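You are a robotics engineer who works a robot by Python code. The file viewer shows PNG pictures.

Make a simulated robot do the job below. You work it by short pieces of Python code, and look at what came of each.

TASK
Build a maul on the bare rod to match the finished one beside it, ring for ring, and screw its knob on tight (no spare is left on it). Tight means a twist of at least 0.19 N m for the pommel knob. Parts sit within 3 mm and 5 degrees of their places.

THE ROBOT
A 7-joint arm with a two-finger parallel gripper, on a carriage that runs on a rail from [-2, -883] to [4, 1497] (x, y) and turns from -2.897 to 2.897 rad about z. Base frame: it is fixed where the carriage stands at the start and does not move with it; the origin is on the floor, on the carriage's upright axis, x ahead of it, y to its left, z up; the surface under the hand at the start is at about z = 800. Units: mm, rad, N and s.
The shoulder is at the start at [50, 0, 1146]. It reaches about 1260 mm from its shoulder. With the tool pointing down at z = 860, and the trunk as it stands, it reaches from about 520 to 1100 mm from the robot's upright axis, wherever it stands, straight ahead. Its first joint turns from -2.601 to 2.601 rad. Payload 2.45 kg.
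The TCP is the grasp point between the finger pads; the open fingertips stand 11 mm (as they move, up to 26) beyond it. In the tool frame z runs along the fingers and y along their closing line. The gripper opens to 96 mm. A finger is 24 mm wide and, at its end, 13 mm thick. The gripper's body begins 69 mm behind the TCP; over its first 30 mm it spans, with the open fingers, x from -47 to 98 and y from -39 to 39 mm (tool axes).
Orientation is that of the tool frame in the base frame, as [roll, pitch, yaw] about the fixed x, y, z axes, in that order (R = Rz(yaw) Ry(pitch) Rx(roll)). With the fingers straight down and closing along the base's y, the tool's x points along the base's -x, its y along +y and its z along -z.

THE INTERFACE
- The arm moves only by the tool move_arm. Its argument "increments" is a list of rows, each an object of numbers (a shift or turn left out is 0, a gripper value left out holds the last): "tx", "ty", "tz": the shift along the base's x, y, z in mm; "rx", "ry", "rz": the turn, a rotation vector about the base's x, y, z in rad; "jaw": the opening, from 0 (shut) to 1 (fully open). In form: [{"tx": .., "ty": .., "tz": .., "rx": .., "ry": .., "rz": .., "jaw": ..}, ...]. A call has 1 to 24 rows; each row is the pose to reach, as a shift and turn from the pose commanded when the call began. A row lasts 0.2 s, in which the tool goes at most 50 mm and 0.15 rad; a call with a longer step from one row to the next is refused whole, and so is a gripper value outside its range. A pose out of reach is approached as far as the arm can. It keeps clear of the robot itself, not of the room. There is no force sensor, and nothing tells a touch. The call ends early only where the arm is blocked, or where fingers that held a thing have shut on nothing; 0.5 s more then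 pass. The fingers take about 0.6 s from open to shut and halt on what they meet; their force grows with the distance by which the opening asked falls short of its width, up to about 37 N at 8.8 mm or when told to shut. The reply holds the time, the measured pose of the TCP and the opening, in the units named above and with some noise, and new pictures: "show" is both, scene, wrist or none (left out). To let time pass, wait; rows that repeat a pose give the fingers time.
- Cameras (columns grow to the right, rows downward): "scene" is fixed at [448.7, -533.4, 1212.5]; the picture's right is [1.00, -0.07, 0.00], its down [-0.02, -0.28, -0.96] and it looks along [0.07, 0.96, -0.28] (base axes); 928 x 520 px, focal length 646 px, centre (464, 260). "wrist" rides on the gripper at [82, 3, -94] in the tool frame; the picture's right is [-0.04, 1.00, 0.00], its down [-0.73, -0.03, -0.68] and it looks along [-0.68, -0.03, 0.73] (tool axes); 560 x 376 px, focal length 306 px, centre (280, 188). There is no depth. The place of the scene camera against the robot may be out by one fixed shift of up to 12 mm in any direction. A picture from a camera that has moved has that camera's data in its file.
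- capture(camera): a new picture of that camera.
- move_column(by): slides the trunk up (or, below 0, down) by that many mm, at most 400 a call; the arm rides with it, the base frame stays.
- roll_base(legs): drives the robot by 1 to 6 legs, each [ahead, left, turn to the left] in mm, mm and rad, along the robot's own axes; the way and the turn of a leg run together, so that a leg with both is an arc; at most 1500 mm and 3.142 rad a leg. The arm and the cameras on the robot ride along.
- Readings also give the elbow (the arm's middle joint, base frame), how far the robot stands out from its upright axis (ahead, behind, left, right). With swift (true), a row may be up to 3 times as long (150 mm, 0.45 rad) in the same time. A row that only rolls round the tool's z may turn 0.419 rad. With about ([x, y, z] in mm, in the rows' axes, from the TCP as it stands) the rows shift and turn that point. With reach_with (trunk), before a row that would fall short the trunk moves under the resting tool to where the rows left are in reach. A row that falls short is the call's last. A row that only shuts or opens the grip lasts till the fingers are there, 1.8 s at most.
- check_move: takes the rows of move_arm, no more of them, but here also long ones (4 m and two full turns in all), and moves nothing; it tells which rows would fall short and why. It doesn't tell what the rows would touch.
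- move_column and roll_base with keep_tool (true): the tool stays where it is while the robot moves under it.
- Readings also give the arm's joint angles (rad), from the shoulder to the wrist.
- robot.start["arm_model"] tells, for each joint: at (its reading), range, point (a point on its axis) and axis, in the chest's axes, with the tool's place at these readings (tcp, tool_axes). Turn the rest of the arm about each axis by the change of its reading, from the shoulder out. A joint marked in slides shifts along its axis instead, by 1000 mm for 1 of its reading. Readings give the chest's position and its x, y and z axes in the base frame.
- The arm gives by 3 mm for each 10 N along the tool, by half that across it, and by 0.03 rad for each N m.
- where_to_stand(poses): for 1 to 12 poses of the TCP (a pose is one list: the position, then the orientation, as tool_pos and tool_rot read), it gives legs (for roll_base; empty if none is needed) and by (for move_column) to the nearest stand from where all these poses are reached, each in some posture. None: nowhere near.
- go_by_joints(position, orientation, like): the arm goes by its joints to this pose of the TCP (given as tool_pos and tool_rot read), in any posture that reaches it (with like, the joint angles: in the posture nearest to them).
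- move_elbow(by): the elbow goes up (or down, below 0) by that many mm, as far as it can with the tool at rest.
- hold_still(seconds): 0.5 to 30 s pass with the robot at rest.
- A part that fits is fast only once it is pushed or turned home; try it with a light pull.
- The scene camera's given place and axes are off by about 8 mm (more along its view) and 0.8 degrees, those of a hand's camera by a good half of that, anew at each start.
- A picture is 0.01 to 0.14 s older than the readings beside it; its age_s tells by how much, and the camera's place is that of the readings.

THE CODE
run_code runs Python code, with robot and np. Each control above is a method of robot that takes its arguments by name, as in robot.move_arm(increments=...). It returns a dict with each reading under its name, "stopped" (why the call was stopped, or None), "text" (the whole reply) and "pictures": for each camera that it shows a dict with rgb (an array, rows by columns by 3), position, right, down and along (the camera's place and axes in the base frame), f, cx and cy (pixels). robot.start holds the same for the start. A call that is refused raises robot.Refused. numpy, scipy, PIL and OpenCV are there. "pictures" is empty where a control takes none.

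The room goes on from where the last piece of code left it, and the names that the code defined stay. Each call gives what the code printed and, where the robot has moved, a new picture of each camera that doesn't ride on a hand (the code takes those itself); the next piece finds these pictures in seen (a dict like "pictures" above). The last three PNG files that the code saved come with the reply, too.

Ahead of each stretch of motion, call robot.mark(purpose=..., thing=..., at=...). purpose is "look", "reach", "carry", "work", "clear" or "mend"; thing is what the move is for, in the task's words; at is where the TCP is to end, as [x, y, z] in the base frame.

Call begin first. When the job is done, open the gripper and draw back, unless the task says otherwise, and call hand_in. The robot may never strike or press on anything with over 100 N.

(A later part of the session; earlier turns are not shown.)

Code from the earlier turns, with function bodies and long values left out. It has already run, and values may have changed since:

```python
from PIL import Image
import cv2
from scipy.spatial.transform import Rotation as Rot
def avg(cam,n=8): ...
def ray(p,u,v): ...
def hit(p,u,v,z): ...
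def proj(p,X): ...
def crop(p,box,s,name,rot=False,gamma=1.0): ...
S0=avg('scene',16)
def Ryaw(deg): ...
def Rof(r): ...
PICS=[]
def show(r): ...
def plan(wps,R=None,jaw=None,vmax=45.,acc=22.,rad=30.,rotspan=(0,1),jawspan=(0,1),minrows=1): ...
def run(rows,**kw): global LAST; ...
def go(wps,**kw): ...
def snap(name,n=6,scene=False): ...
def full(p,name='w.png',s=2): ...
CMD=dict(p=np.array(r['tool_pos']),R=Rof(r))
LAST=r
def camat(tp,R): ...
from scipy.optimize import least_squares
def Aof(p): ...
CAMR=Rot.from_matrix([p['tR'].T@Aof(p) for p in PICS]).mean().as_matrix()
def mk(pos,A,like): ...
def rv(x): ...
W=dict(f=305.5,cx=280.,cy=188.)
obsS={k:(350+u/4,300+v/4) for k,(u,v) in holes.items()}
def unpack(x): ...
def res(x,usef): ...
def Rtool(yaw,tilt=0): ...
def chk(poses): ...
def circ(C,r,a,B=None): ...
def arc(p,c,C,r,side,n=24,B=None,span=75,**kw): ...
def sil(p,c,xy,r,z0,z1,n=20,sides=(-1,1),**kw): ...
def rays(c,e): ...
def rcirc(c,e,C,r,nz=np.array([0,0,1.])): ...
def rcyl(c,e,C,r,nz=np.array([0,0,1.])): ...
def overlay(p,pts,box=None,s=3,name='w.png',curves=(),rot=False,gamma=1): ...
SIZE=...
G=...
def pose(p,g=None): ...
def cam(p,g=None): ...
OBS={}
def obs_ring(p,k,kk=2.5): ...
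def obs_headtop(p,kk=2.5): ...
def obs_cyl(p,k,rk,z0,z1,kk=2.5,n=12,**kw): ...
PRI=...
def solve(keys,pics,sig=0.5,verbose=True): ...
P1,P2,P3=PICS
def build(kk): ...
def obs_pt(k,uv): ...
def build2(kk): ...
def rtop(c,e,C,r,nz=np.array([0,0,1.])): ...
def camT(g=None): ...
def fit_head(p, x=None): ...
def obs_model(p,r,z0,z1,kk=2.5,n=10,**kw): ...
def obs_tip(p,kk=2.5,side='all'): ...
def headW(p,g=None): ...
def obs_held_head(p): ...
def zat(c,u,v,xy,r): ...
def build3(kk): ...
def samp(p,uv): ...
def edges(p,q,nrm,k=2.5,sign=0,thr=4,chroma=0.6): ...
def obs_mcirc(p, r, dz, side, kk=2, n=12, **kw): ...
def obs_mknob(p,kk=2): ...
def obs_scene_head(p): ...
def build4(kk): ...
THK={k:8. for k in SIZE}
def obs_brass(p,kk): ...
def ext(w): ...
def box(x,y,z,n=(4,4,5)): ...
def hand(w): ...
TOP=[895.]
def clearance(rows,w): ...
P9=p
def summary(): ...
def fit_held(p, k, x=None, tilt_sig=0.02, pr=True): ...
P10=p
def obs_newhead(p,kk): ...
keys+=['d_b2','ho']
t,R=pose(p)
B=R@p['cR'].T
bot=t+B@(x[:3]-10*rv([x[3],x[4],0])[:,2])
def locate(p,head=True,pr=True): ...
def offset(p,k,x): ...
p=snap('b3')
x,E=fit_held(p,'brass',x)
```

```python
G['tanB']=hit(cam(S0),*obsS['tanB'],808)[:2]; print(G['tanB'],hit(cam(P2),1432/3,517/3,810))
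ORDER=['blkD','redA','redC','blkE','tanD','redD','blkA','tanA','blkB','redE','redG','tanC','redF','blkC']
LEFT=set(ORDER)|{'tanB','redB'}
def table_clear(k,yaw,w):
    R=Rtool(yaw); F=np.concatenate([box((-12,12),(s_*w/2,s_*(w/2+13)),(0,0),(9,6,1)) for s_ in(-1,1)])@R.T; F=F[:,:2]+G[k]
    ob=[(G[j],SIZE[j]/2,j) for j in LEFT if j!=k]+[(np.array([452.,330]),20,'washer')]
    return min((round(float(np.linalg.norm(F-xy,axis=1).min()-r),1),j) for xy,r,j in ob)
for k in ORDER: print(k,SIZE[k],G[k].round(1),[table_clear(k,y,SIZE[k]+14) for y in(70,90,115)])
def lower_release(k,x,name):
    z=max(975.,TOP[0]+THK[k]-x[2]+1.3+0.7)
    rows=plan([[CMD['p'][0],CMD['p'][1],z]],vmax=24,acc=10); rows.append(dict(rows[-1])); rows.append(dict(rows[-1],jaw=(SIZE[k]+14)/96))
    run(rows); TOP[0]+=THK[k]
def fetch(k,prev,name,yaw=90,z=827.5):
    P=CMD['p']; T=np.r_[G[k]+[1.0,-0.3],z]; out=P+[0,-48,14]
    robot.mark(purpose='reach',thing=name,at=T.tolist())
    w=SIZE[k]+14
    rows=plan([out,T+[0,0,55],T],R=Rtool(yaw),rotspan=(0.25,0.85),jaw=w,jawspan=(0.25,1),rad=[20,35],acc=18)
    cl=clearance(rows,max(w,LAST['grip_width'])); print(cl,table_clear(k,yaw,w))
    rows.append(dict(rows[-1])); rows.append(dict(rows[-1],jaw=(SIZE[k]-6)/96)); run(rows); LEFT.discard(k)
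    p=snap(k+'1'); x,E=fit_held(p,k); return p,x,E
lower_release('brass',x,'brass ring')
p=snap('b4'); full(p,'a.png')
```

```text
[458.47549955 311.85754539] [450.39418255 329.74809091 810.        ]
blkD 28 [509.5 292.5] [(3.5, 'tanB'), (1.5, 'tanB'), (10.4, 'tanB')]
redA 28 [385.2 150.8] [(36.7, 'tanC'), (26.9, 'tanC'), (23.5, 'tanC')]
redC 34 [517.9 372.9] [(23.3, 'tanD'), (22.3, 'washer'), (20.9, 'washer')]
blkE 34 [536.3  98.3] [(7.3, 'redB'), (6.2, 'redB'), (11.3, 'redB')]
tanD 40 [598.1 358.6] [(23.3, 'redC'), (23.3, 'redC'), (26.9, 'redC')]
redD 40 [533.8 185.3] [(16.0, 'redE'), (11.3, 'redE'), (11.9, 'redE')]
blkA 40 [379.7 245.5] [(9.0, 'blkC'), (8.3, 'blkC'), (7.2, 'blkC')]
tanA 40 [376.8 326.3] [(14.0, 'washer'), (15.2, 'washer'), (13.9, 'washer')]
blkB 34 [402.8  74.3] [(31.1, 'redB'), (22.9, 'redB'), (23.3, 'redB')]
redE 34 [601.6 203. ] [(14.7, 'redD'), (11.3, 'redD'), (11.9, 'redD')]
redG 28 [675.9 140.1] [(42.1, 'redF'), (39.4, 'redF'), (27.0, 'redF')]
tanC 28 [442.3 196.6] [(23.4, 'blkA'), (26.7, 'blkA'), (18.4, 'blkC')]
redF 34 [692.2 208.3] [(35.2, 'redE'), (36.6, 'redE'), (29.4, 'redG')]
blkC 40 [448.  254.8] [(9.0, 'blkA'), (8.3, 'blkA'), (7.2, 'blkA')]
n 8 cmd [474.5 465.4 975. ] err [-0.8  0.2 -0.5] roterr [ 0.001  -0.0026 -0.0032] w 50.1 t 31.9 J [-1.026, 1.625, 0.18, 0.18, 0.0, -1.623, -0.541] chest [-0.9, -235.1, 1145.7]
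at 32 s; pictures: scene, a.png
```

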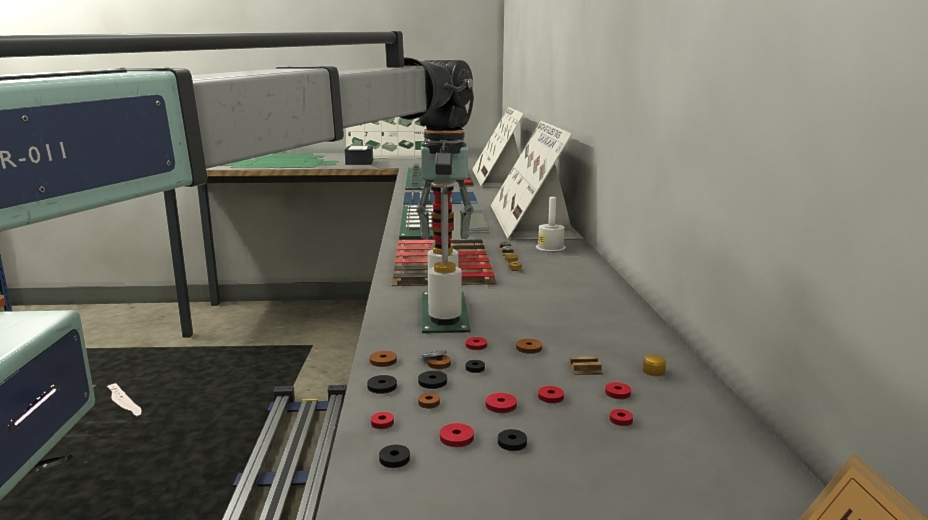

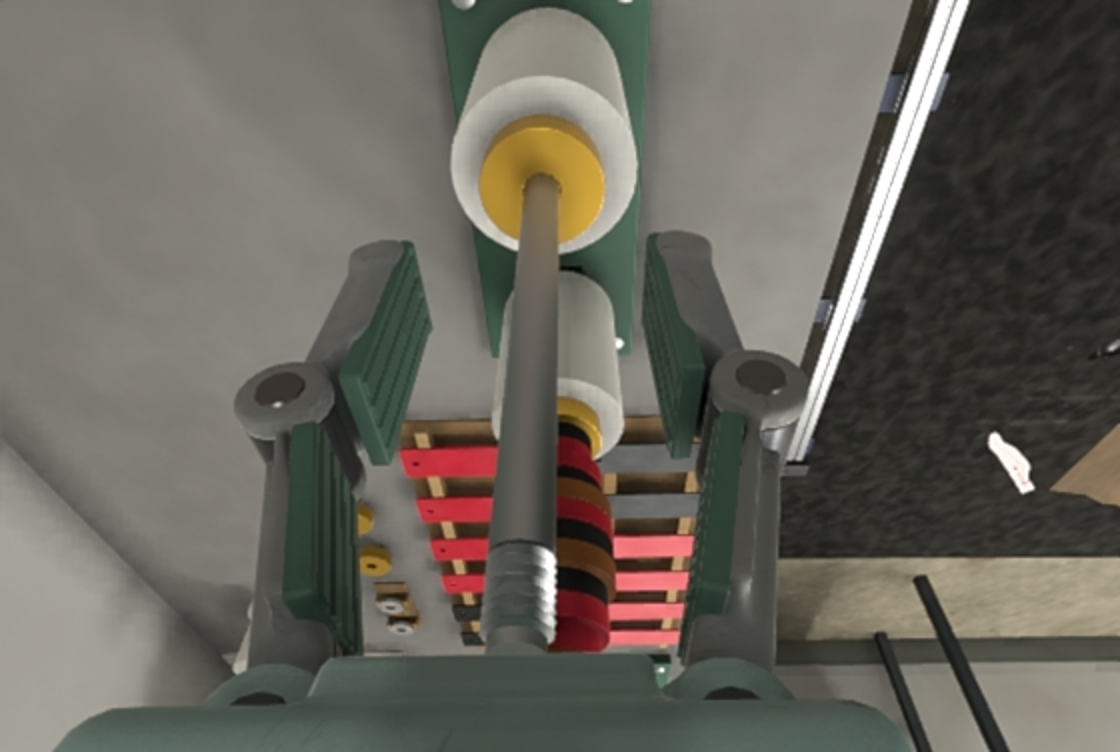

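```python
NAME={k:{'blk':'black','red':'red','tan':'tan'}[k[:3]]+' ring, %d mm'%SIZE[k] for k in SIZE if k!='brass'}; NAME['brass']='brass ring'
def fetch(k,yaw=90,z=827.5):
    P=CMD['p']; T=np.r_[G[k]+[0.7,0.],z]; out=P+[0,-50,14]; w=SIZE[k]+14
    rows=plan([out,T+[0,0,55],T],R=Rtool(yaw),rotspan=(0.25,0.85),jaw=w,jawspan=(0.25,1),rad=[20,35],acc=18)
    cl=clearance(rows,max(w,LAST['grip_width'])); print(cl,table_clear(k,yaw,w)); assert min(cl)>=5 and table_clear(k,yaw,w)[0]>5
    robot.mark(purpose='reach',thing=NAME[k],at=T.round(1).tolist())
    rows.append(dict(rows[-1])); rows.append(dict(rows[-1],jaw=(SIZE[k]-6)/96)); run(rows); LEFT.discard(k)
    p=snap(k+'1'); x,E=fit_held(p,k); return p,x,E
k='blkD'; p,x,E=fetch(k,115); overlay(p,E,s=3)
```

```text
[13, 23, 34, 53, 86, 108, 100, 95] (10.4, 'tanB')
n 10 cmd [510.2 292.5 827.5] err [-2.3 -0.  -0.1] roterr [-0.0012  0.0001  0.0015] w 28.0 t 34.7 J [-0.855, 1.426, 0.124, 0.124, 0.0, -1.428, -1.154] chest [-0.9, -235.2, 1145.7]
blkD in hand [  0.3   -0.24 -20.72] [-0.005 -0.007] med 0.09 [29, 24, 20, 20]
at 35 s; pictures: scene, w.png
```

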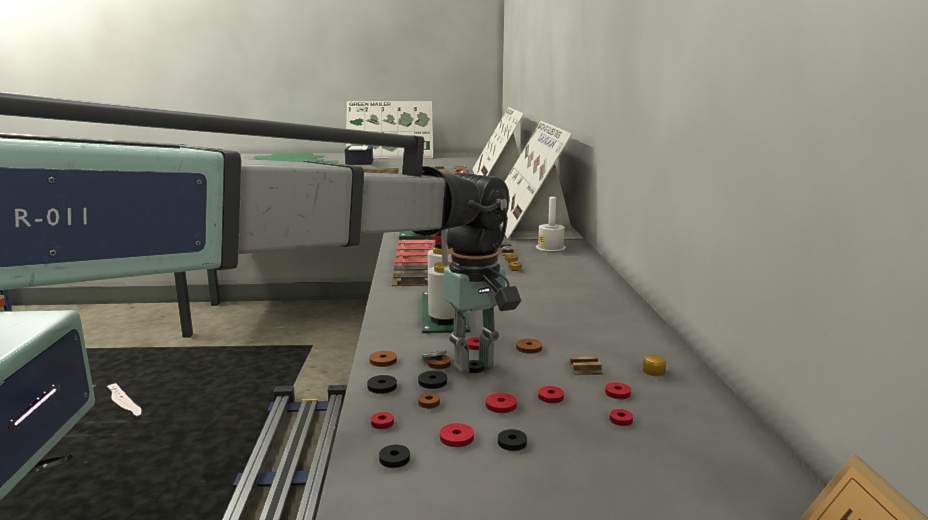

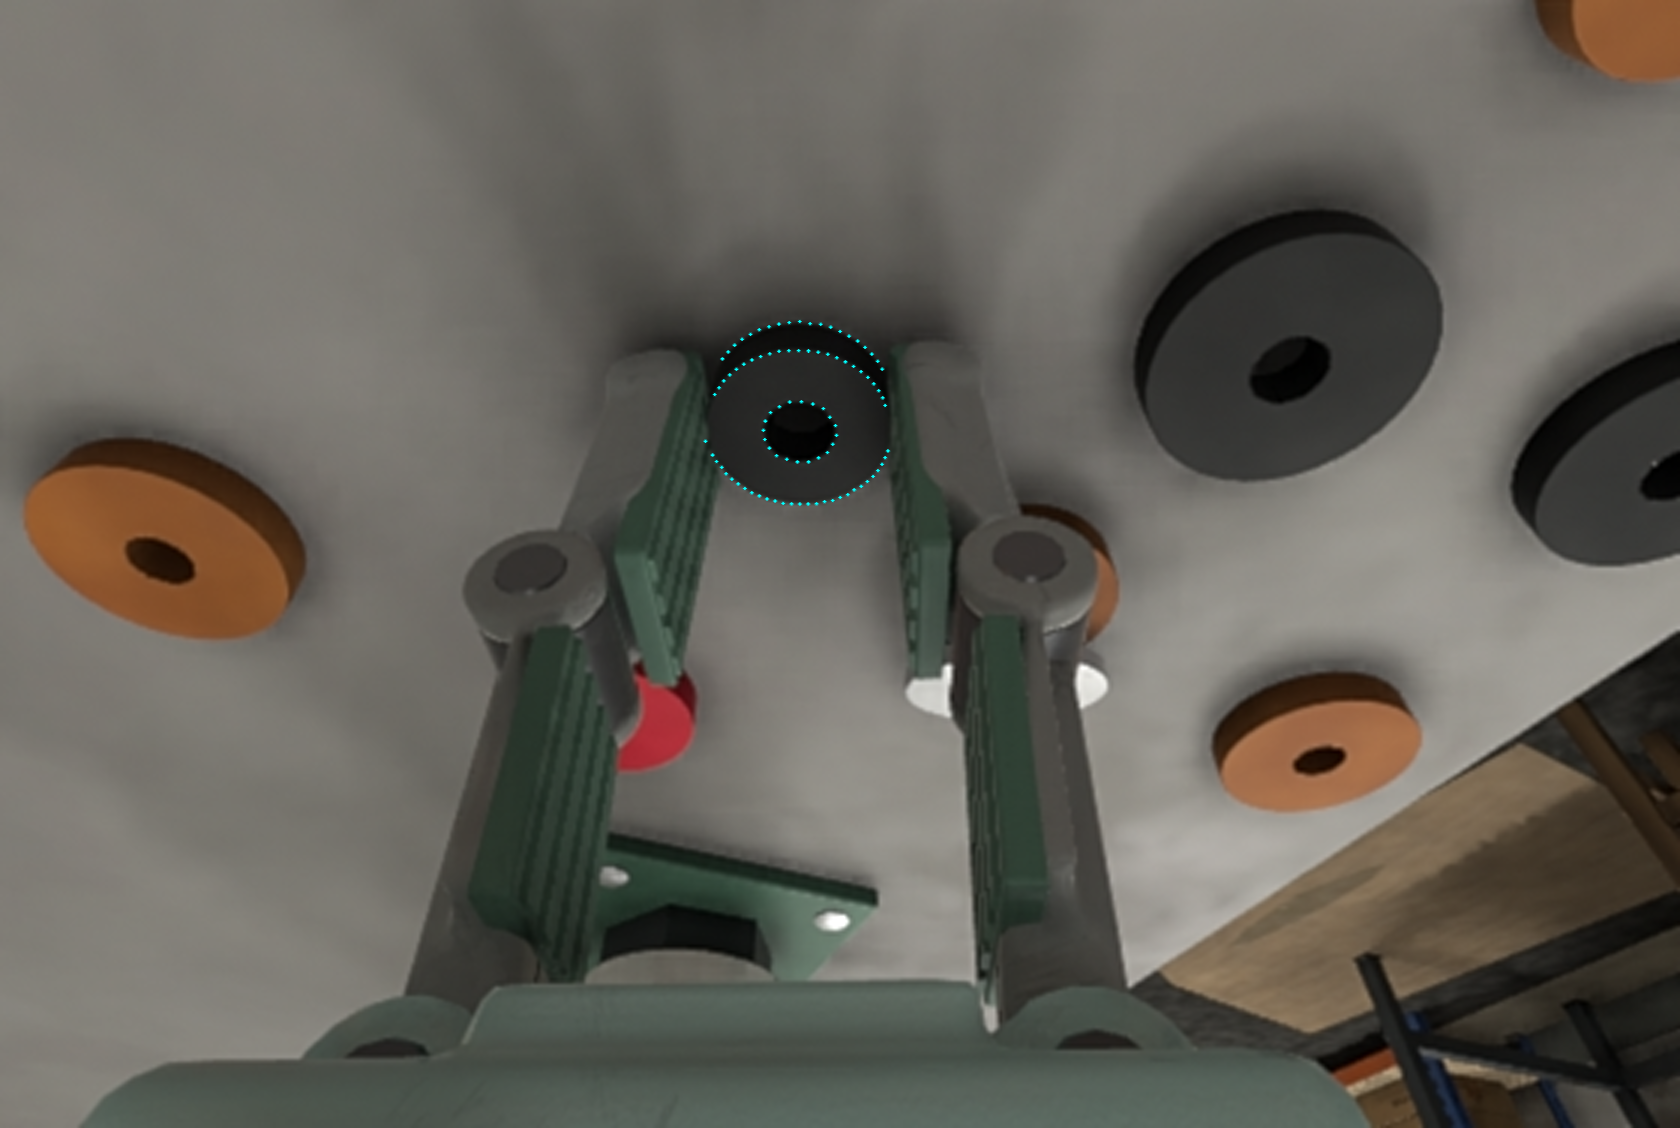

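```python
def obs_hole(p,k,kk=2.5):
    e=arc(p,cam(p),np.r_[G[k],G['ztop']],G['rh'][0],'all',16,sign=1,k=kk); return [(e,lambda c,e,g:rcirc(c,e,np.r_[g[k],g['ztop']],g['rh'][0]))]
G['d_'+p['name']]=np.zeros(6); keys+=['d_'+p['name'],'rh']; G['rh']=np.array([5.4])
for kk in(3.5,1.5):
    OBS[p['name']]=(p,sum([obs_ring(p,j,kk)+obs_hole(p,j,kk) for j in('tanD','blkC','tanA')],[])+obs_pt('s2',(832/3,921/3)))
    solve(keys,[n for n in OBS if n!='b3'],verbose=False)
summary(); t,R=pose(p); print(t,t-p['cp'],G['rh'],G['dil'],t+R@p['cR'].T@x[:3],G[k])
print([(len(e),np.median(fn(cam(p),e,G)).round(2),np.std(fn(cam(p),e,G)).round(2)) for e,fn in OBS[p['name']][1]])
Rn=p['cR']; c=mk(Rn@G['mt'],Rn@rv(G['mr'])@CAMR,W)
for zz in(808-t[2],x[2]):
    s_=least_squares(lambda q:rcirc(c,E[3],np.r_[q[:2],zz],q[2]),[0,0,5.4],loss='cauchy',f_scale=.3); C=np.r_[s_.x[:2],zz]
    print(s_.x.round(2),zz,[np.median(rcirc(c,e,C-[0,0,d],14)).round(2) for e,d in zip(E[:3],(0,0,8))])
```

```text
{'mt': [79.62, 9.08, -94.05], 'mr': [0.0015, -0.002, -0.0033], 'ztop': [807.82], 'rod': [473.11, 465.87], 'tip': [1034.89, 4.19], 'mz': [905.06], 'brass': [379.38, 412.42], 'bR': [17.9, 9.83]}
[507.8261492  292.45601258 827.81483822] [-2.32615135 -0.05467528  0.31483822] [5.4759423] [-0.11141159 -0.12784639] [508.11529411 292.2226221  807.09547012] [509.67958813 292.34773194]
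[(14, np.float64(-0.17), np.float64(0.16)), (12, np.float64(-0.15), np.float64(0.13)), (16, np.float64(-0.06), np.float64(0.17)), (14, np.float64(-0.19), np.float64(0.11)), (12, np.float64(-0.05), np.float64(0.13)), (16, np.float64(0.12), np.float64(0.18)), (14, np.float64(-0.06), np.float64(0.14)), (12, np.float64(-0.05), np.float64(0.1)), (16, np.float64(-0.06), np.float64(0.14)), (1, np.float64(-0.06), np.float64(0.04)), (1, np.float64(-0.06), np.float64(0.04))]
[ 0.52 -1.    5.45] -19.814838217295346 [np.float64(-0.3), np.float64(-0.44), np.float64(-0.33)]
[ 0.32 -0.4   5.5 ] -20.719193288934484 [np.float64(-0.09), np.float64(-0.2), np.float64(-0.03)]
at 35 s; pictures: none, as the robot has not moved
```

```python
def fit_held(p,k,x=None,tilt_sig=0.01,zp=None,pr=True):
    Rn=p['cR']; c=mk(Rn@G['mt'],Rn@rv(G['mr'])@CAMR,W); r=SIZE[k]/2-0.12; th=THK[k]
    x=np.array([0,0,-27.5+th,0,0]) if x is None else np.array(x,float); t0=x[3:].copy()
    for kk in(4,2,1.5):
        B=rv([x[3],x[4],0]); nz=B[:,2]
        ef=arc(p,c,x[:3],r,'far',30,B=B,span=80,k=kk); en=arc(p,c,x[:3],r,'near',24,B=B,span=65,k=min(kk,3),sign=-1)
        eb=arc(p,c,x[:3]-th*nz,r,'near',20,B=B,span=60,k=min(kk,3)); eh=arc(p,c,x[:3],5.47,'all',20,B=B,k=kk,sign=1)
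        def f(x):
            nz=rv([x[3],x[4],0])[:,2]
            return np.r_[rcirc(c,np.r_[ef,en],x[:3],r,nz),rcirc(c,eb,x[:3]-th*nz,r,nz),rcirc(c,eh,x[:3],5.47,nz)*.7,(x[3:]-t0)/tilt_sig*0.3,[] if zp is None else np.full(30,(x[2]-zp[0])*zp[1])]
        s=least_squares(f,x,loss='cauchy',f_scale=0.3,x_scale=[1,1,1,.02,.02]); x=s.x
    if pr: print(k,'in hand',x[:3].round(2),x[3:].round(3),'med',np.median(np.abs(s.fun)).round(2),[len(e) for e in(ef,en,eb,eh)])
    return x,[ef,en,eb,eh]
ERR=np.array([-1.4,0.1])
def carry(k,p,x):
    zpose=G['ztop'][0]-pose(p)[0][2]; x,_=fit_held(p,k,x); zz=0.6*x[2]+0.4*zpose; print('z by pose',zpose.round(2)); x,_=fit_held(p,k,x,zp=(zz,1))
    B=Rtool(90)@CMD['R'].T; x=np.r_[B@x[:3],(B@np.r_[x[3:],0])[:2]]
    P=CMD['p']; T=np.r_[G['rod']-x[:2]-ERR,G['tip'][0]+THK[k]-x[2]+12]
    u=(P-T)[:2]; u/=np.linalg.norm(u)
    robot.mark(purpose='carry',thing=NAME[k],at=[round(T[0],1),round(T[1],1),round(max(975.,TOP[0]+THK[k]-x[2]+1),1)])
    rows=plan([P+[0,0,50],T+np.r_[u*55,6],T],R=Rtool(90),rotspan=(0.15,0.8),rad=[30,40],acc=18); cl=clearance(rows,SIZE[k]); print(cl); assert min(cl)>8
    run(rows); p=snap(k+'2'); locate(p); fit_held(p,k,x); x,E=fit_held(p,k,x,zp=(zz,1)); return p,x,E,offset(p,k,x)
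p,x,E,o=carry(k,p,x); overlay(p,[e for e,_ in OBS[p['name']][1]]+E,box=(180,0,360,280),s=4)
```

```text
blkD in hand [  0.54  -0.83 -20.01] [-0.003 -0.007] med 0.09 [29, 24, 20, 20]
z by pose -20.0
blkD in hand [  0.54  -0.83 -20.  ] [-0.003 -0.007] med 0.05 [29, 24, 20, 20]
[103, 106, 88, 69, 71, 71, 51, 23, 16, 16]
n 10 cmd [ 474.4  466.8 1074.9] err [-0.5 -1.1 -0.9] roterr [-0.001  -0.0006  0.0038] w 28.0 t 37.2 J [-1.026, 1.745, 0.187, 0.187, -0.002, -1.745, -0.548] chest [-0.9, -235.1, 1145.7]
pose err [-0.14 -0.02 -1.05] [-0.0002 -0.0015  0.0041] [(31, 0.23), (27, 0.18), (13, 0.16), (19, 0.08), (20, 0.06)]
blkD in hand [  0.12  -0.8  -20.36] [ 0.003 -0.014] med 0.1 [26, 12, 20, 13]
blkD in hand [  0.1   -0.99 -20.02] [-0.003 -0.012] med 0.05 [26, 11, 20, 14]
underside from tip [ 1.37 -0.16 10.93] tilt [-0.014  0.003]
at 37 s; pictures: scene, w.png
```

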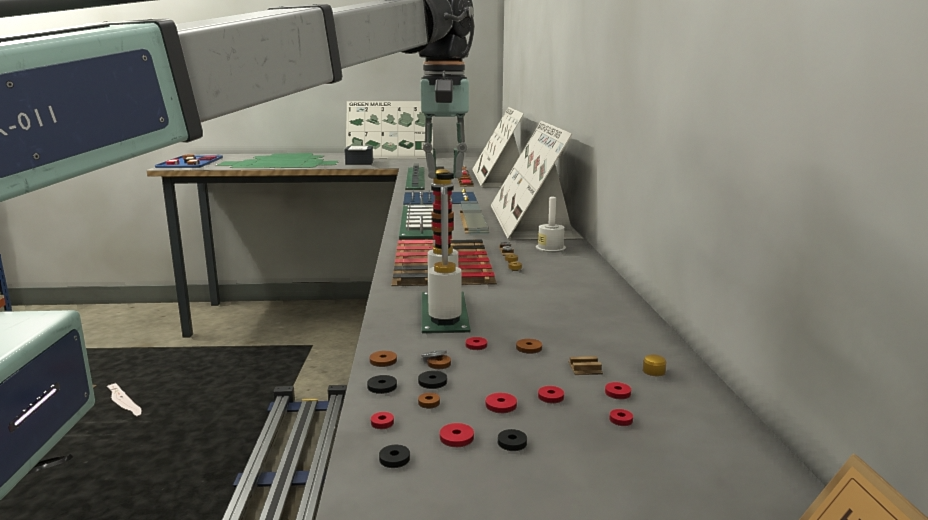

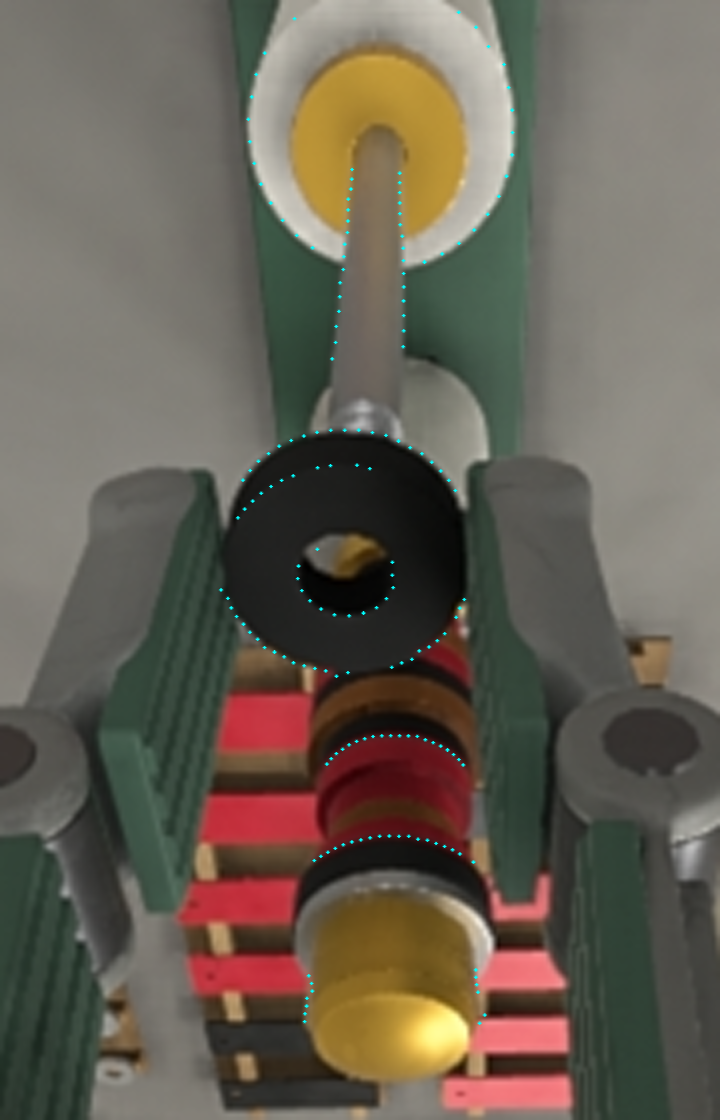

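```python
def insert(k,x,o,depth=5.):
    D=o[2]+depth
    run([dict(tx=-o[0],ty=-o[1],tz=-z) for z in(o[2]*.4,o[2]*.7,o[2],o[2]+depth/2,D)])
    p=snap(k+'3'); locate(p); fit_held(p,k,x,tilt_sig=0.05); x2,E=fit_held(p,k,x,zp=(x[2],.5)); return p,x2,E,offset(p,k,x2)
p,x,E,o=insert(k,x,o); crop(p,(200,70,330,200),8,'w.png',gamma=.7)
```

```text
n 5 cmd [ 473.   466.9 1059. ] err [ 0.7 -0.4 -1.6] roterr [ 0.001  -0.0006  0.0038] w 28.0 t 38.6 J [-1.03, 1.728, 0.185, 0.185, -0.002, -1.726, -0.546] chest [-0.9, -235.1, 1145.7]
pose err [-0.89  0.04 -0.42] [ 0.0005 -0.002   0.0044] [(32, 0.14), (30, 0.16), (15, 0.16), (19, 0.1), (20, 0.07)]
blkD in hand [  0.1   -0.76 -20.44] [ 0.012 -0.018] med 0.11 [30, 13, 20, 12]
blkD in hand [  0.09  -0.98 -20.07] [ 0.004 -0.015] med 0.07 [30, 13, 20, 13]
underside from tip [-0.74  0.16 -4.42] tilt [-0.017 -0.005]
at 39 s; pictures: scene, w.png
```

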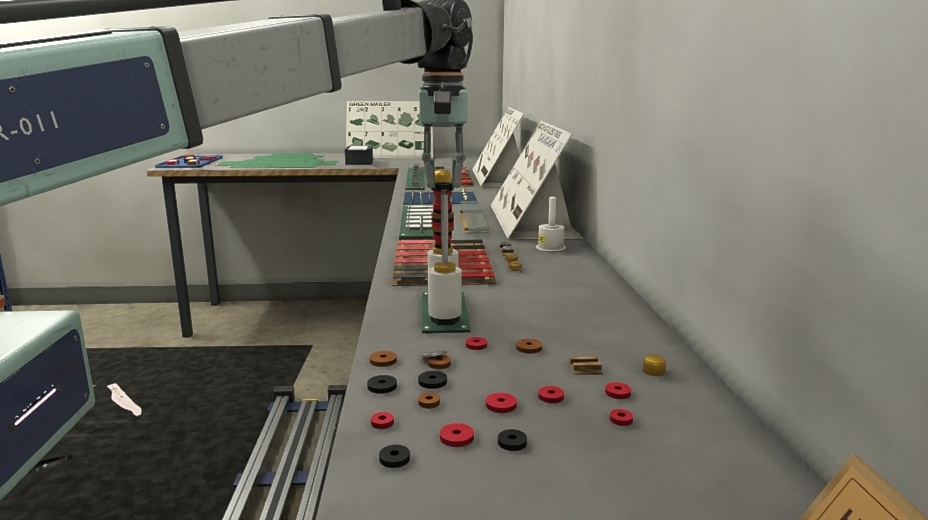

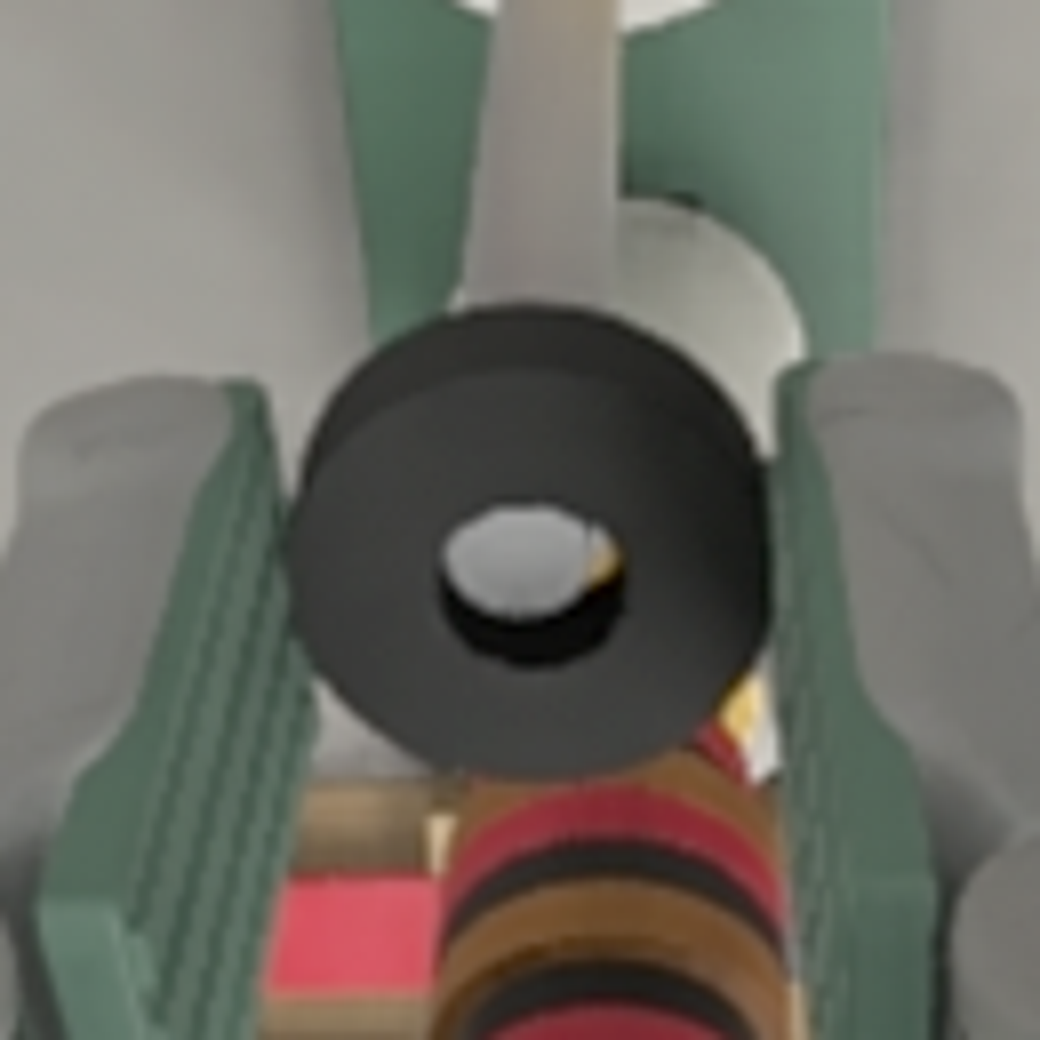

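```python
def lower_release(k,x,o):
    z=max(975.,TOP[0]+THK[k]-x[2]+1.3)
    rows=plan([[CMD['p'][0]-.5*o[0],CMD['p'][1]-.5*o[1],z]],vmax=24,acc=10,minrows=2); rows.append(dict(rows[-1])); rows.append(dict(rows[-1],jaw=(SIZE[k]+14)/96))
    run(rows); TOP[0]+=THK[k]
    p=snap(k+'4'); c=cam(p); C=np.r_[G['rod'],TOP[0]]; r=SIZE[k]/2-.12
    e=np.r_[arc(p,c,C,r,'near',24,k=4,sign=-1,span=100)]; s_=least_squares(lambda q:np.r_[rcirc(c,e,C+q,r),q[:2]/2],np.zeros(3),loss='cauchy',f_scale=.3)
    print('seated?',TOP[0],s_.x.round(1),len(e)); return p
def insert(k,x,o,depth=5.):
    e=(pose(PICS[-1])[0]-CMD['p'])[:2]; d=-o[:2]-0.4*(ERR-e)
    run([dict(tx=d[0],ty=d[1],tz=-z) for z in(o[2]*.4,o[2]*.7,o[2],o[2]+depth/2,o[2]+depth)])
    p=snap(k+'3'); locate(p); fit_held(p,k,x,tilt_sig=0.05); x2,E=fit_held(p,k,x,zp=(x[2],.5)); return p,x2,E,offset(p,k,x2)
def sheet(ps,name='w.png',box=(170,0,370,290),s=2.6):
    ims=[cv2.resize((255*(q['rgb'][box[1]:box[3],box[0]:box[2]]/255.)**.8).astype(np.uint8),None,fx=s,fy=s,interpolation=cv2.INTER_CUBIC) for q in ps]
    Image.fromarray(np.concatenate(ims,1)).save(name)
ERR=np.array([-1.1,0.05])
lower_release(k,x,o)
k='redA'; p,x,E=fetch(k,90,z=827.0); assert abs(LAST['grip_width']-SIZE[k])<2
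p,x,E,o=carry(k,p,x); sheet(PICS[-3:])
```

```text
n 8 cmd [473.4 466.8 975. ] err [-1.2 -0.1  0.1] roterr [ 0.001  -0.0006  0.0038] w 42.0 t 40.4 J [-1.03, 1.627, 0.182, 0.182, -0.002, -1.625, -0.546] chest [-0.9, -235.2, 1145.7]
seated? 913.0 [-0.7 -5.1 12.7] 16
[13, 23, 48, 70, 105, 145, 186, 227, 246, 242, 240] (26.9, 'tanC')
n 13 cmd [386.1 150.6 827. ] err [-0.7 -0.8  0.1] roterr [ 0.001  -0.0006  0.0038] w 27.9 t 43.9 J [-0.853, 1.374, 0.031, 0.031, -0.002, -1.372, -0.721] chest [-0.9, -235.1, 1145.7]
redA in hand [  0.19   0.47 -19.33] [0.008 0.002] med 0.13 [30, 24, 18, 20]
redA in hand [  0.2    0.49 -19.35] [0.009 0.003] med 0.13 [30, 24, 18, 20]
z by pose -19.71
redA in hand [  0.21   0.58 -19.49] [0.011 0.003] med 0.09 [30, 24, 18, 20]
[243, 245, 220, 185, 153, 128, 114, 90, 59, 25, 16, 15]
n 12 cmd [ 474.   465.2 1074.4] err [-2.8 -0.9 -1.2] roterr [ 0.001  -0.0006  0.0038] w 27.9 t 46.8 J [-1.028, 1.745, 0.185, 0.185, -0.002, -1.745, -0.546] chest [-0.9, -235.2, 1145.7]
pose err [-2.61 -0.61 -1.36] [ 0.0015 -0.0022  0.0037] [(31, 0.15), (29, 0.14), (16, 0.21), (19, 0.13), (20, 0.08)]
redA in hand [  0.21   0.58 -19.49] [0.005 0.01 ] med 0.14 [28, 15, 20, 18]
redA in hand [  0.21   0.58 -19.5 ] [0.005 0.01 ] med 0.08 [28, 15, 20, 18]
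underside from tip [-1.53 -0.58 10.64] tilt [ 0.008 -0.006]
at 47 s; pictures: scene, w.png
```

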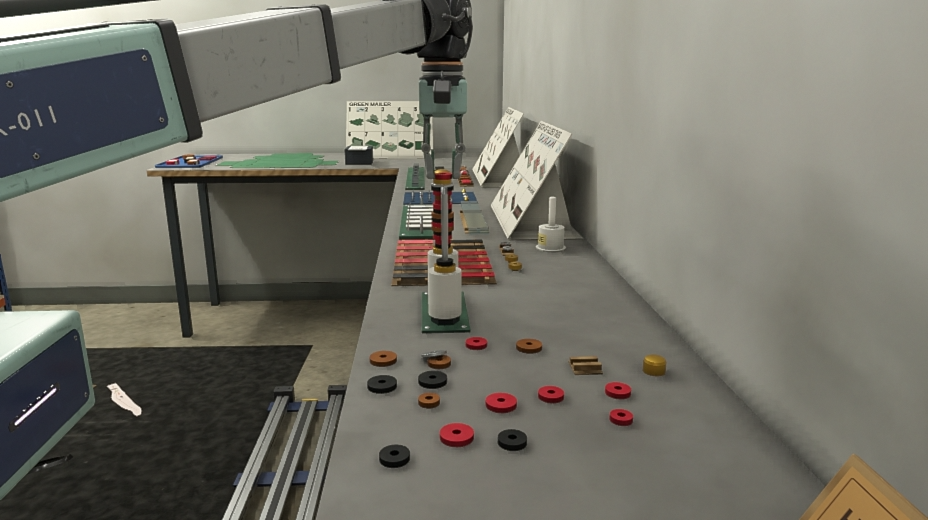

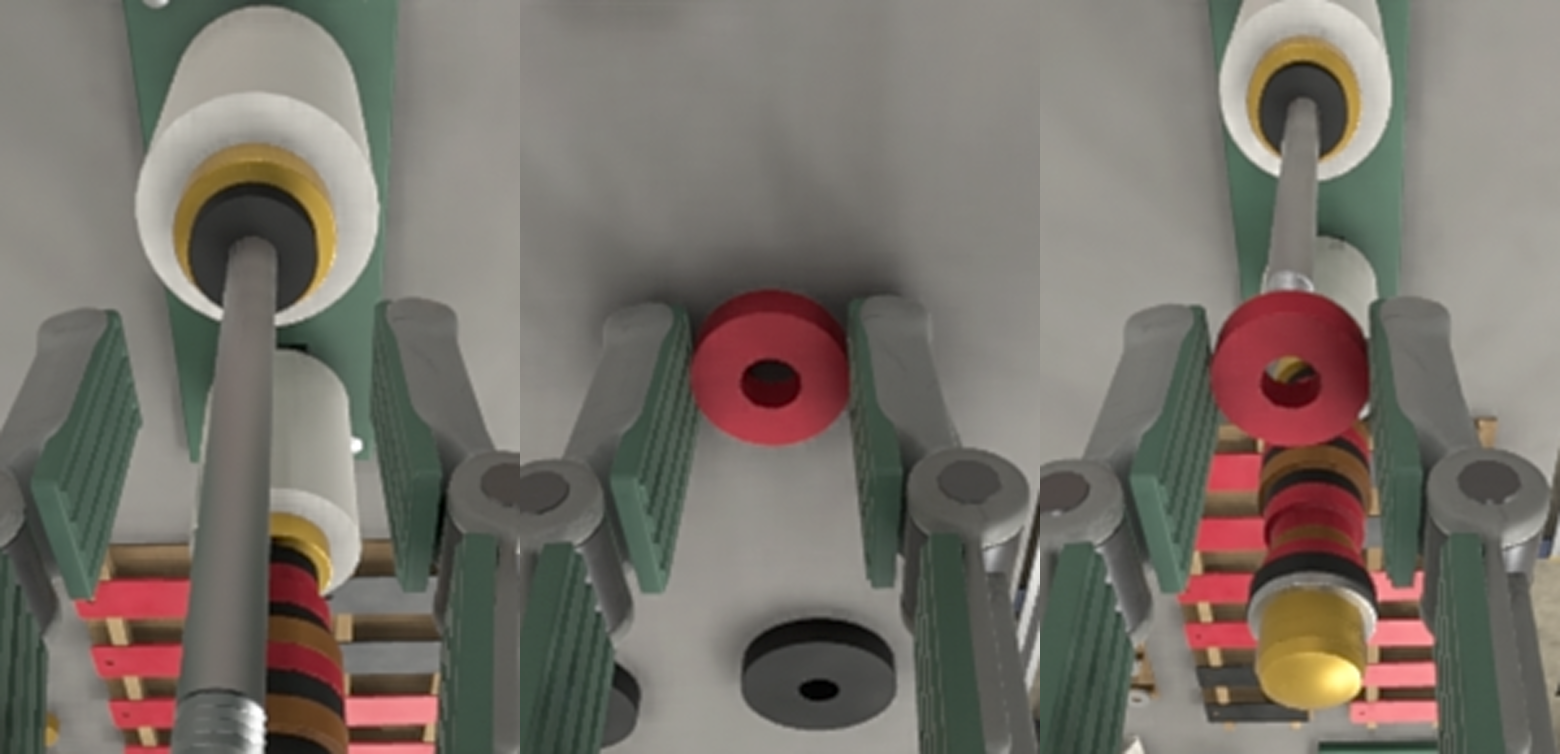

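```python
q=PICS[-3]; a=np.linspace(0,6.28,40)
overlay(q,[proj(cam(q),circ(np.r_[G['rod'],913],14,a))],curves=[proj(cam(q),circ(np.r_[G['rod'],z],r,a)) for z,r in((905,18),(895,27.5))],box=(210,20,330,140),s=7,name='a.png',gamma=.7)
p,x,E,o=insert(k,x,o); crop(p,(200,70,330,200),5,'w.png',gamma=.7)
```

```text
n 5 cmd [ 474.9  465.6 1058.7] err [-1.8  1.1 -1.1] roterr [ 0.001  -0.0006  0.0058] w 27.9 t 48.2 J [-1.028, 1.726, 0.185, 0.185, -0.002, -1.726, -0.548] chest [-0.9, -235.1, 1145.7]
pose err [-1.63  0.64 -0.96] [ 0.0014 -0.0022  0.0048] [(32, 0.18), (32, 0.18), (12, 0.14), (18, 0.12), (20, 0.09)]
redA in hand [  0.2    0.57 -19.39] [0.    0.007] med 0.09 [30, 14, 20, 14]
redA in hand [  0.2    0.62 -19.49] [0.004 0.008] med 0.06 [30, 15, 20, 14]
underside from tip [ 0.38  1.02 -4.6 ] tilt [ 0.006 -0.005]
at 48 s; pictures: scene, a.png, w.png
```

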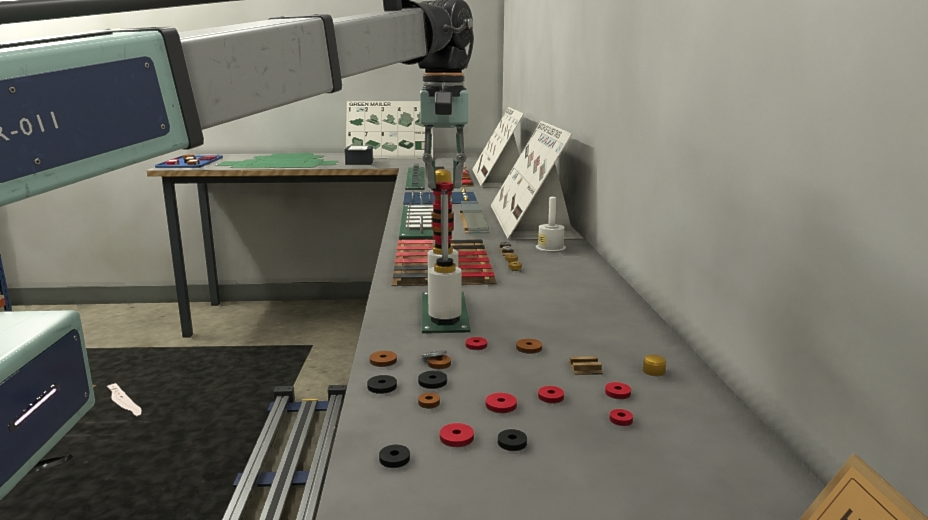

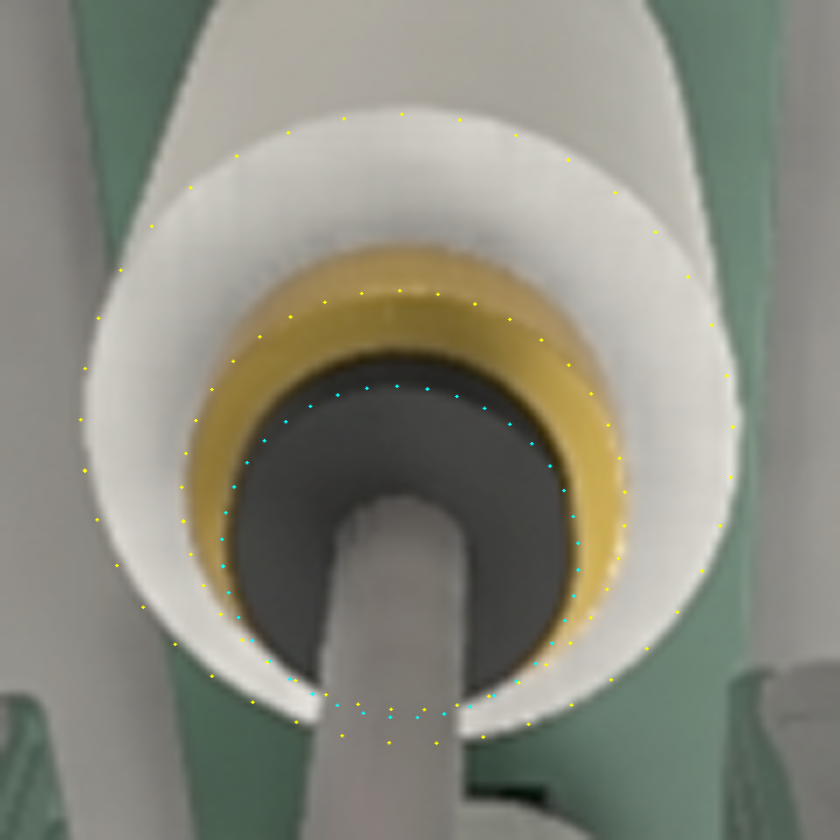

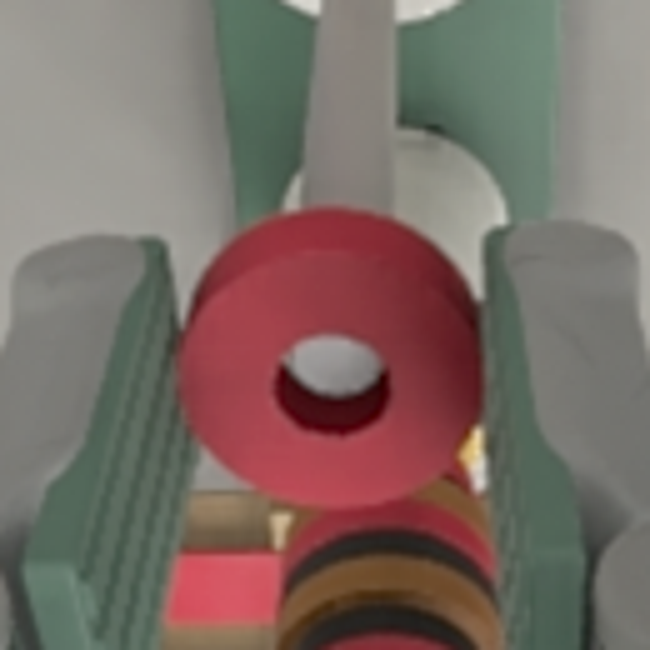

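```python
ERR=np.array([-1.35,0.3])
def lower_release(k,x,o):
    z=max(975.,TOP[0]+THK[k]-x[2]+1.2)
    rows=plan([[CMD['p'][0]-.5*o[0],CMD['p'][1]-.5*o[1],z]],vmax=24,acc=10,minrows=2); rows.append(dict(rows[-1])); rows.append(dict(rows[-1],jaw=(SIZE[k]+14)/96))
    run(rows); TOP[0]+=THK[k]
    p=snap(k+'4'); p['marks']=proj(cam(p),circ(np.r_[G['rod'],TOP[0]],SIZE[k]/2,np.linspace(0,6.28,24))); return p
def insert(k,x,o,depth=5.5):
    e=(pose(PICS[-1])[0]-CMD['p'])[:2]; d=-o[:2]-0.7*(ERR-e)
    run([dict(tx=d[0],ty=d[1],tz=-z) for z in(o[2]*.45,o[2]*.85,o[2]+depth*.4,o[2]+depth)])
    p=snap(k+'3'); locate(p); x1,_=fit_held(p,k,x,tilt_sig=0.05); x2,E=fit_held(p,k,x,zp=(x[2],.5),pr=False); return p,x2,E,offset(p,k,x2)
def sheet(ps,name='w.png',box=(180,0,360,290),s=2.3):
    ims=[]
    for q in ps:
        im=cv2.resize((255*(q['rgb'][box[1]:box[3],box[0]:box[2]]/255.)**.75).astype(np.uint8),None,fx=s,fy=s,interpolation=cv2.INTER_CUBIC)
        for u,v in q.get('marks',[]): cv2.circle(im,(int(((u-box[0])*s-.5)*16),int(((v-box[1])*s-.5)*16)),14,(0,255,255),-1,cv2.LINE_AA,4)
        ims.append(im)
    Image.fromarray(np.concatenate(ims,1)).save(name)
def cycle(nk,yaw=90):
    global k,p,x,E,o
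    assert o[2]<-3.5
    lower_release(k,x,o)
    k=nk; p,x,E=fetch(k,yaw,z=827.0); assert abs(LAST['grip_width']-SIZE[k])<2 and abs(x[2]+19.3)<2
    p,x,E,o=carry(k,p,x); assert np.abs(o[:2]).max()<3 and np.abs(x[3:]).max()<.05
    p,x,E,o=insert(k,x,o); sheet(PICS[-4:])
cycle('redC')
```

```text
n 8 cmd [474.7 465.1 975. ] err [-1.   0.4 -0.3] roterr [ 0.001  -0.0006  0.0058] w 41.8 t 50.3 J [-1.028, 1.625, 0.18, 0.18, -0.002, -1.623, -0.548] chest [-0.9, -235.1, 1145.7]
[13, 21, 15, 23, 36, 30, 24] (22.4, 'washer')
n 9 cmd [518.8 372.8 827. ] err [-1.3  2.7 -0.3] roterr [ 0.001  -0.0026  0.0058] w 33.9 t 53.0 J [-0.916, 1.438, 0.159, 0.159, -0.002, -1.436, -0.658] chest [-0.9, -235.1, 1145.7]
redC in hand [  0.16  -2.29 -19.09] [ 0.011 -0.001] med 0.11 [30, 24, 20, 20]
redC in hand [  0.17  -2.27 -19.12] [ 0.012 -0.001] med 0.1 [30, 24, 20, 20]
z by pose -19.23
redC in hand [  0.17  -2.25 -19.16] [ 0.013 -0.001] med 0.07 [30, 24, 20, 20]
[35, 35, 26, 35, 44, 38, 19, 16, 17]
n 9 cmd [ 474.3  467.8 1074.1] err [-0.2  0.8 -1. ] roterr [ 0.001  -0.0026  0.0058] w 33.9 t 55.4 J [-1.03, 1.744, 0.187, 0.187, -0.002, -1.742, -0.546] chest [-0.9, -235.2, 1145.7]
pose err [-0.51  1.61 -1.46] [ 0.0012 -0.0026  0.0046] [(30, 0.15), (25, 0.11), (12, 0.12), (19, 0.09), (20, 0.08)]
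redC in hand [  0.18  -2.15 -19.29] [ 0.006 -0.002] med 0.12 [30, 17, 20, 17]
redC in hand [  0.17  -2.22 -19.17] [ 0.004 -0.001] med 0.08 [30, 17, 20, 17]
underside from tip [ 0.93  1.4  10.53] tilt [-0.004 -0.006]
n 4 cmd [ 474.   467.3 1058. ] err [-0.7  1.  -0.4] roterr [ 0.001  -0.0026  0.0058] w 33.9 t 56.6 J [-1.03, 1.726, 0.185, 0.185, -0.002, -1.723, -0.546] chest [-0.9, -235.1, 1145.7]
pose err [-1.28  1.37 -1.03] [ 0.0018 -0.003   0.0053] [(32, 0.15), (28, 0.16), (13, 0.16), (19, 0.14), (20, 0.11)]
redC in hand [  0.18  -2.11 -19.35] [ 0.008 -0.003] med 0.13 [30, 17, 20, 14]
underside from tip [-0.16  0.72 -5.1 ] tilt [-0.005 -0.007]
at 57 s; pictures: scene, w.png
```

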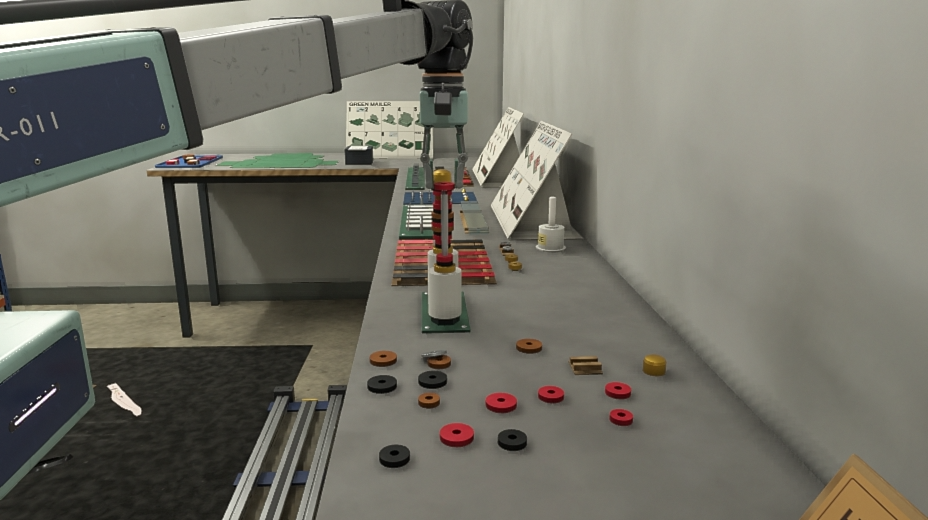

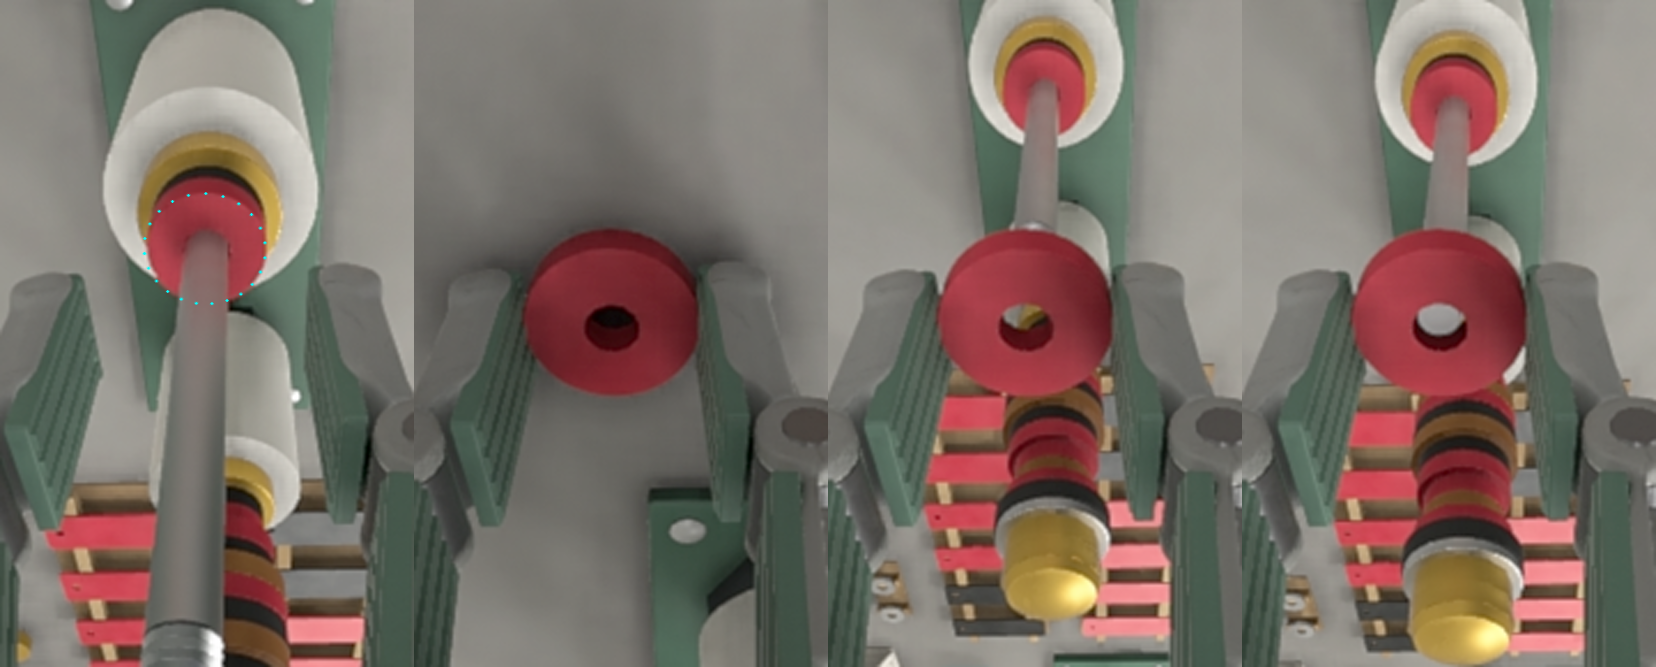

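```python
ERR=np.array([-1.35,0.6]); BL=0.55
def insert(k,x,o,depth=5.5):
    e=(pose(PICS[-1])[0]-CMD['p'])[:2]; d=-o[:2]-BL*(ERR-e)
    run([dict(tx=d[0],ty=d[1],tz=-z) for z in(o[2]*.45,o[2]*.85,o[2]+depth*.4,o[2]+depth)])
    p=snap(k+'3'); locate(p); x1,_=fit_held(p,k,x,tilt_sig=0.05); x2,E=fit_held(p,k,x,zp=(x[2],.5),pr=False); return p,x2,E,offset(p,k,x2)
cycle('blkE',100)
```

```text
n 8 cmd [474. 467. 975.] err [-1.6  0.4 -1.8] roterr [ 0.001  -0.0026  0.0058] w 47.9 t 58.5 J [-1.028, 1.625, 0.182, 0.182, -0.002, -1.623, -0.546] chest [-0.9, -235.1, 1145.7]
[13, 23, 51, 72, 108, 148, 189, 231, 266, 291, 288, 286] (6.3, 'redB')
n 14 cmd [537.2  98.  827. ] err [-2.8 -2.7  1.1] roterr [ 0.0037  0.0023 -0.0007] w 33.7 t 62.1 J [-0.599, 1.4, 0.068, 0.068, 0.002, -1.398, -1.145] chest [-0.9, -235.2, 1145.7]
blkE in hand [ -0.17   1.8  -19.69] [-0.003 -0.002] med 0.09 [28, 23, 20, 20]
blkE in hand [ -0.17   1.79 -19.67] [-0.004 -0.003] med 0.09 [28, 23, 20, 20]
z by pose -20.0
blkE in hand [ -0.17   1.87 -19.79] [-0.002 -0.003] med 0.06 [28, 23, 20, 20]
[289, 288, 263, 229, 194, 163, 138, 123, 97, 62, 28, 17, 17]
n 13 cmd [ 474.3  463.4 1074.7] err [-1.4 -0.   1.6] roterr [-0.003  -0.0006  0.0058] w 33.7 t 65.2 J [-1.026, 1.749, 0.185, 0.185, -0.002, -1.751, -0.55] chest [-0.9, -235.1, 1145.7]
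pose err [-1.13  0.33  1.03] [-0.0028 -0.0013  0.0042] [(30, 0.19), (29, 0.19), (14, 0.13), (20, 0.1), (20, 0.08)]
blkE in hand [  0.1    1.89 -19.83] [ 0.002 -0.01 ] med 0.1 [23, 13, 19, 15]
blkE in hand [  0.1    1.87 -19.8 ] [ 0.002 -0.01 ] med 0.05 [23, 13, 19, 15]
underside from tip [ 0.27 -0.34 13.01] tilt [-0.011  0.001]
n 4 cmd [ 474.2  463.6 1056.2] err [-1.6 -0.1 -0.3] roterr [-0.003  -0.0006  0.0058] w 33.7 t 66.4 J [-1.026, 1.724, 0.185, 0.185, -0.002, -1.726, -0.55] chest [-0.9, -235.1, 1145.7]
pose err [-0.99  0.72 -0.23] [-0.0024  0.0002  0.0053] [(32, 0.28), (31, 0.12), (13, 0.2), (18, 0.07), (20, 0.07)]
blkE in hand [  0.12   1.97 -20.  ] [ 0.004 -0.009] med 0.08 [26, 13, 20, 13]
underside from tip [ 0.22  0.24 -6.78] tilt [-0.008  0.001]
at 66 s; pictures: scene, w.png
```

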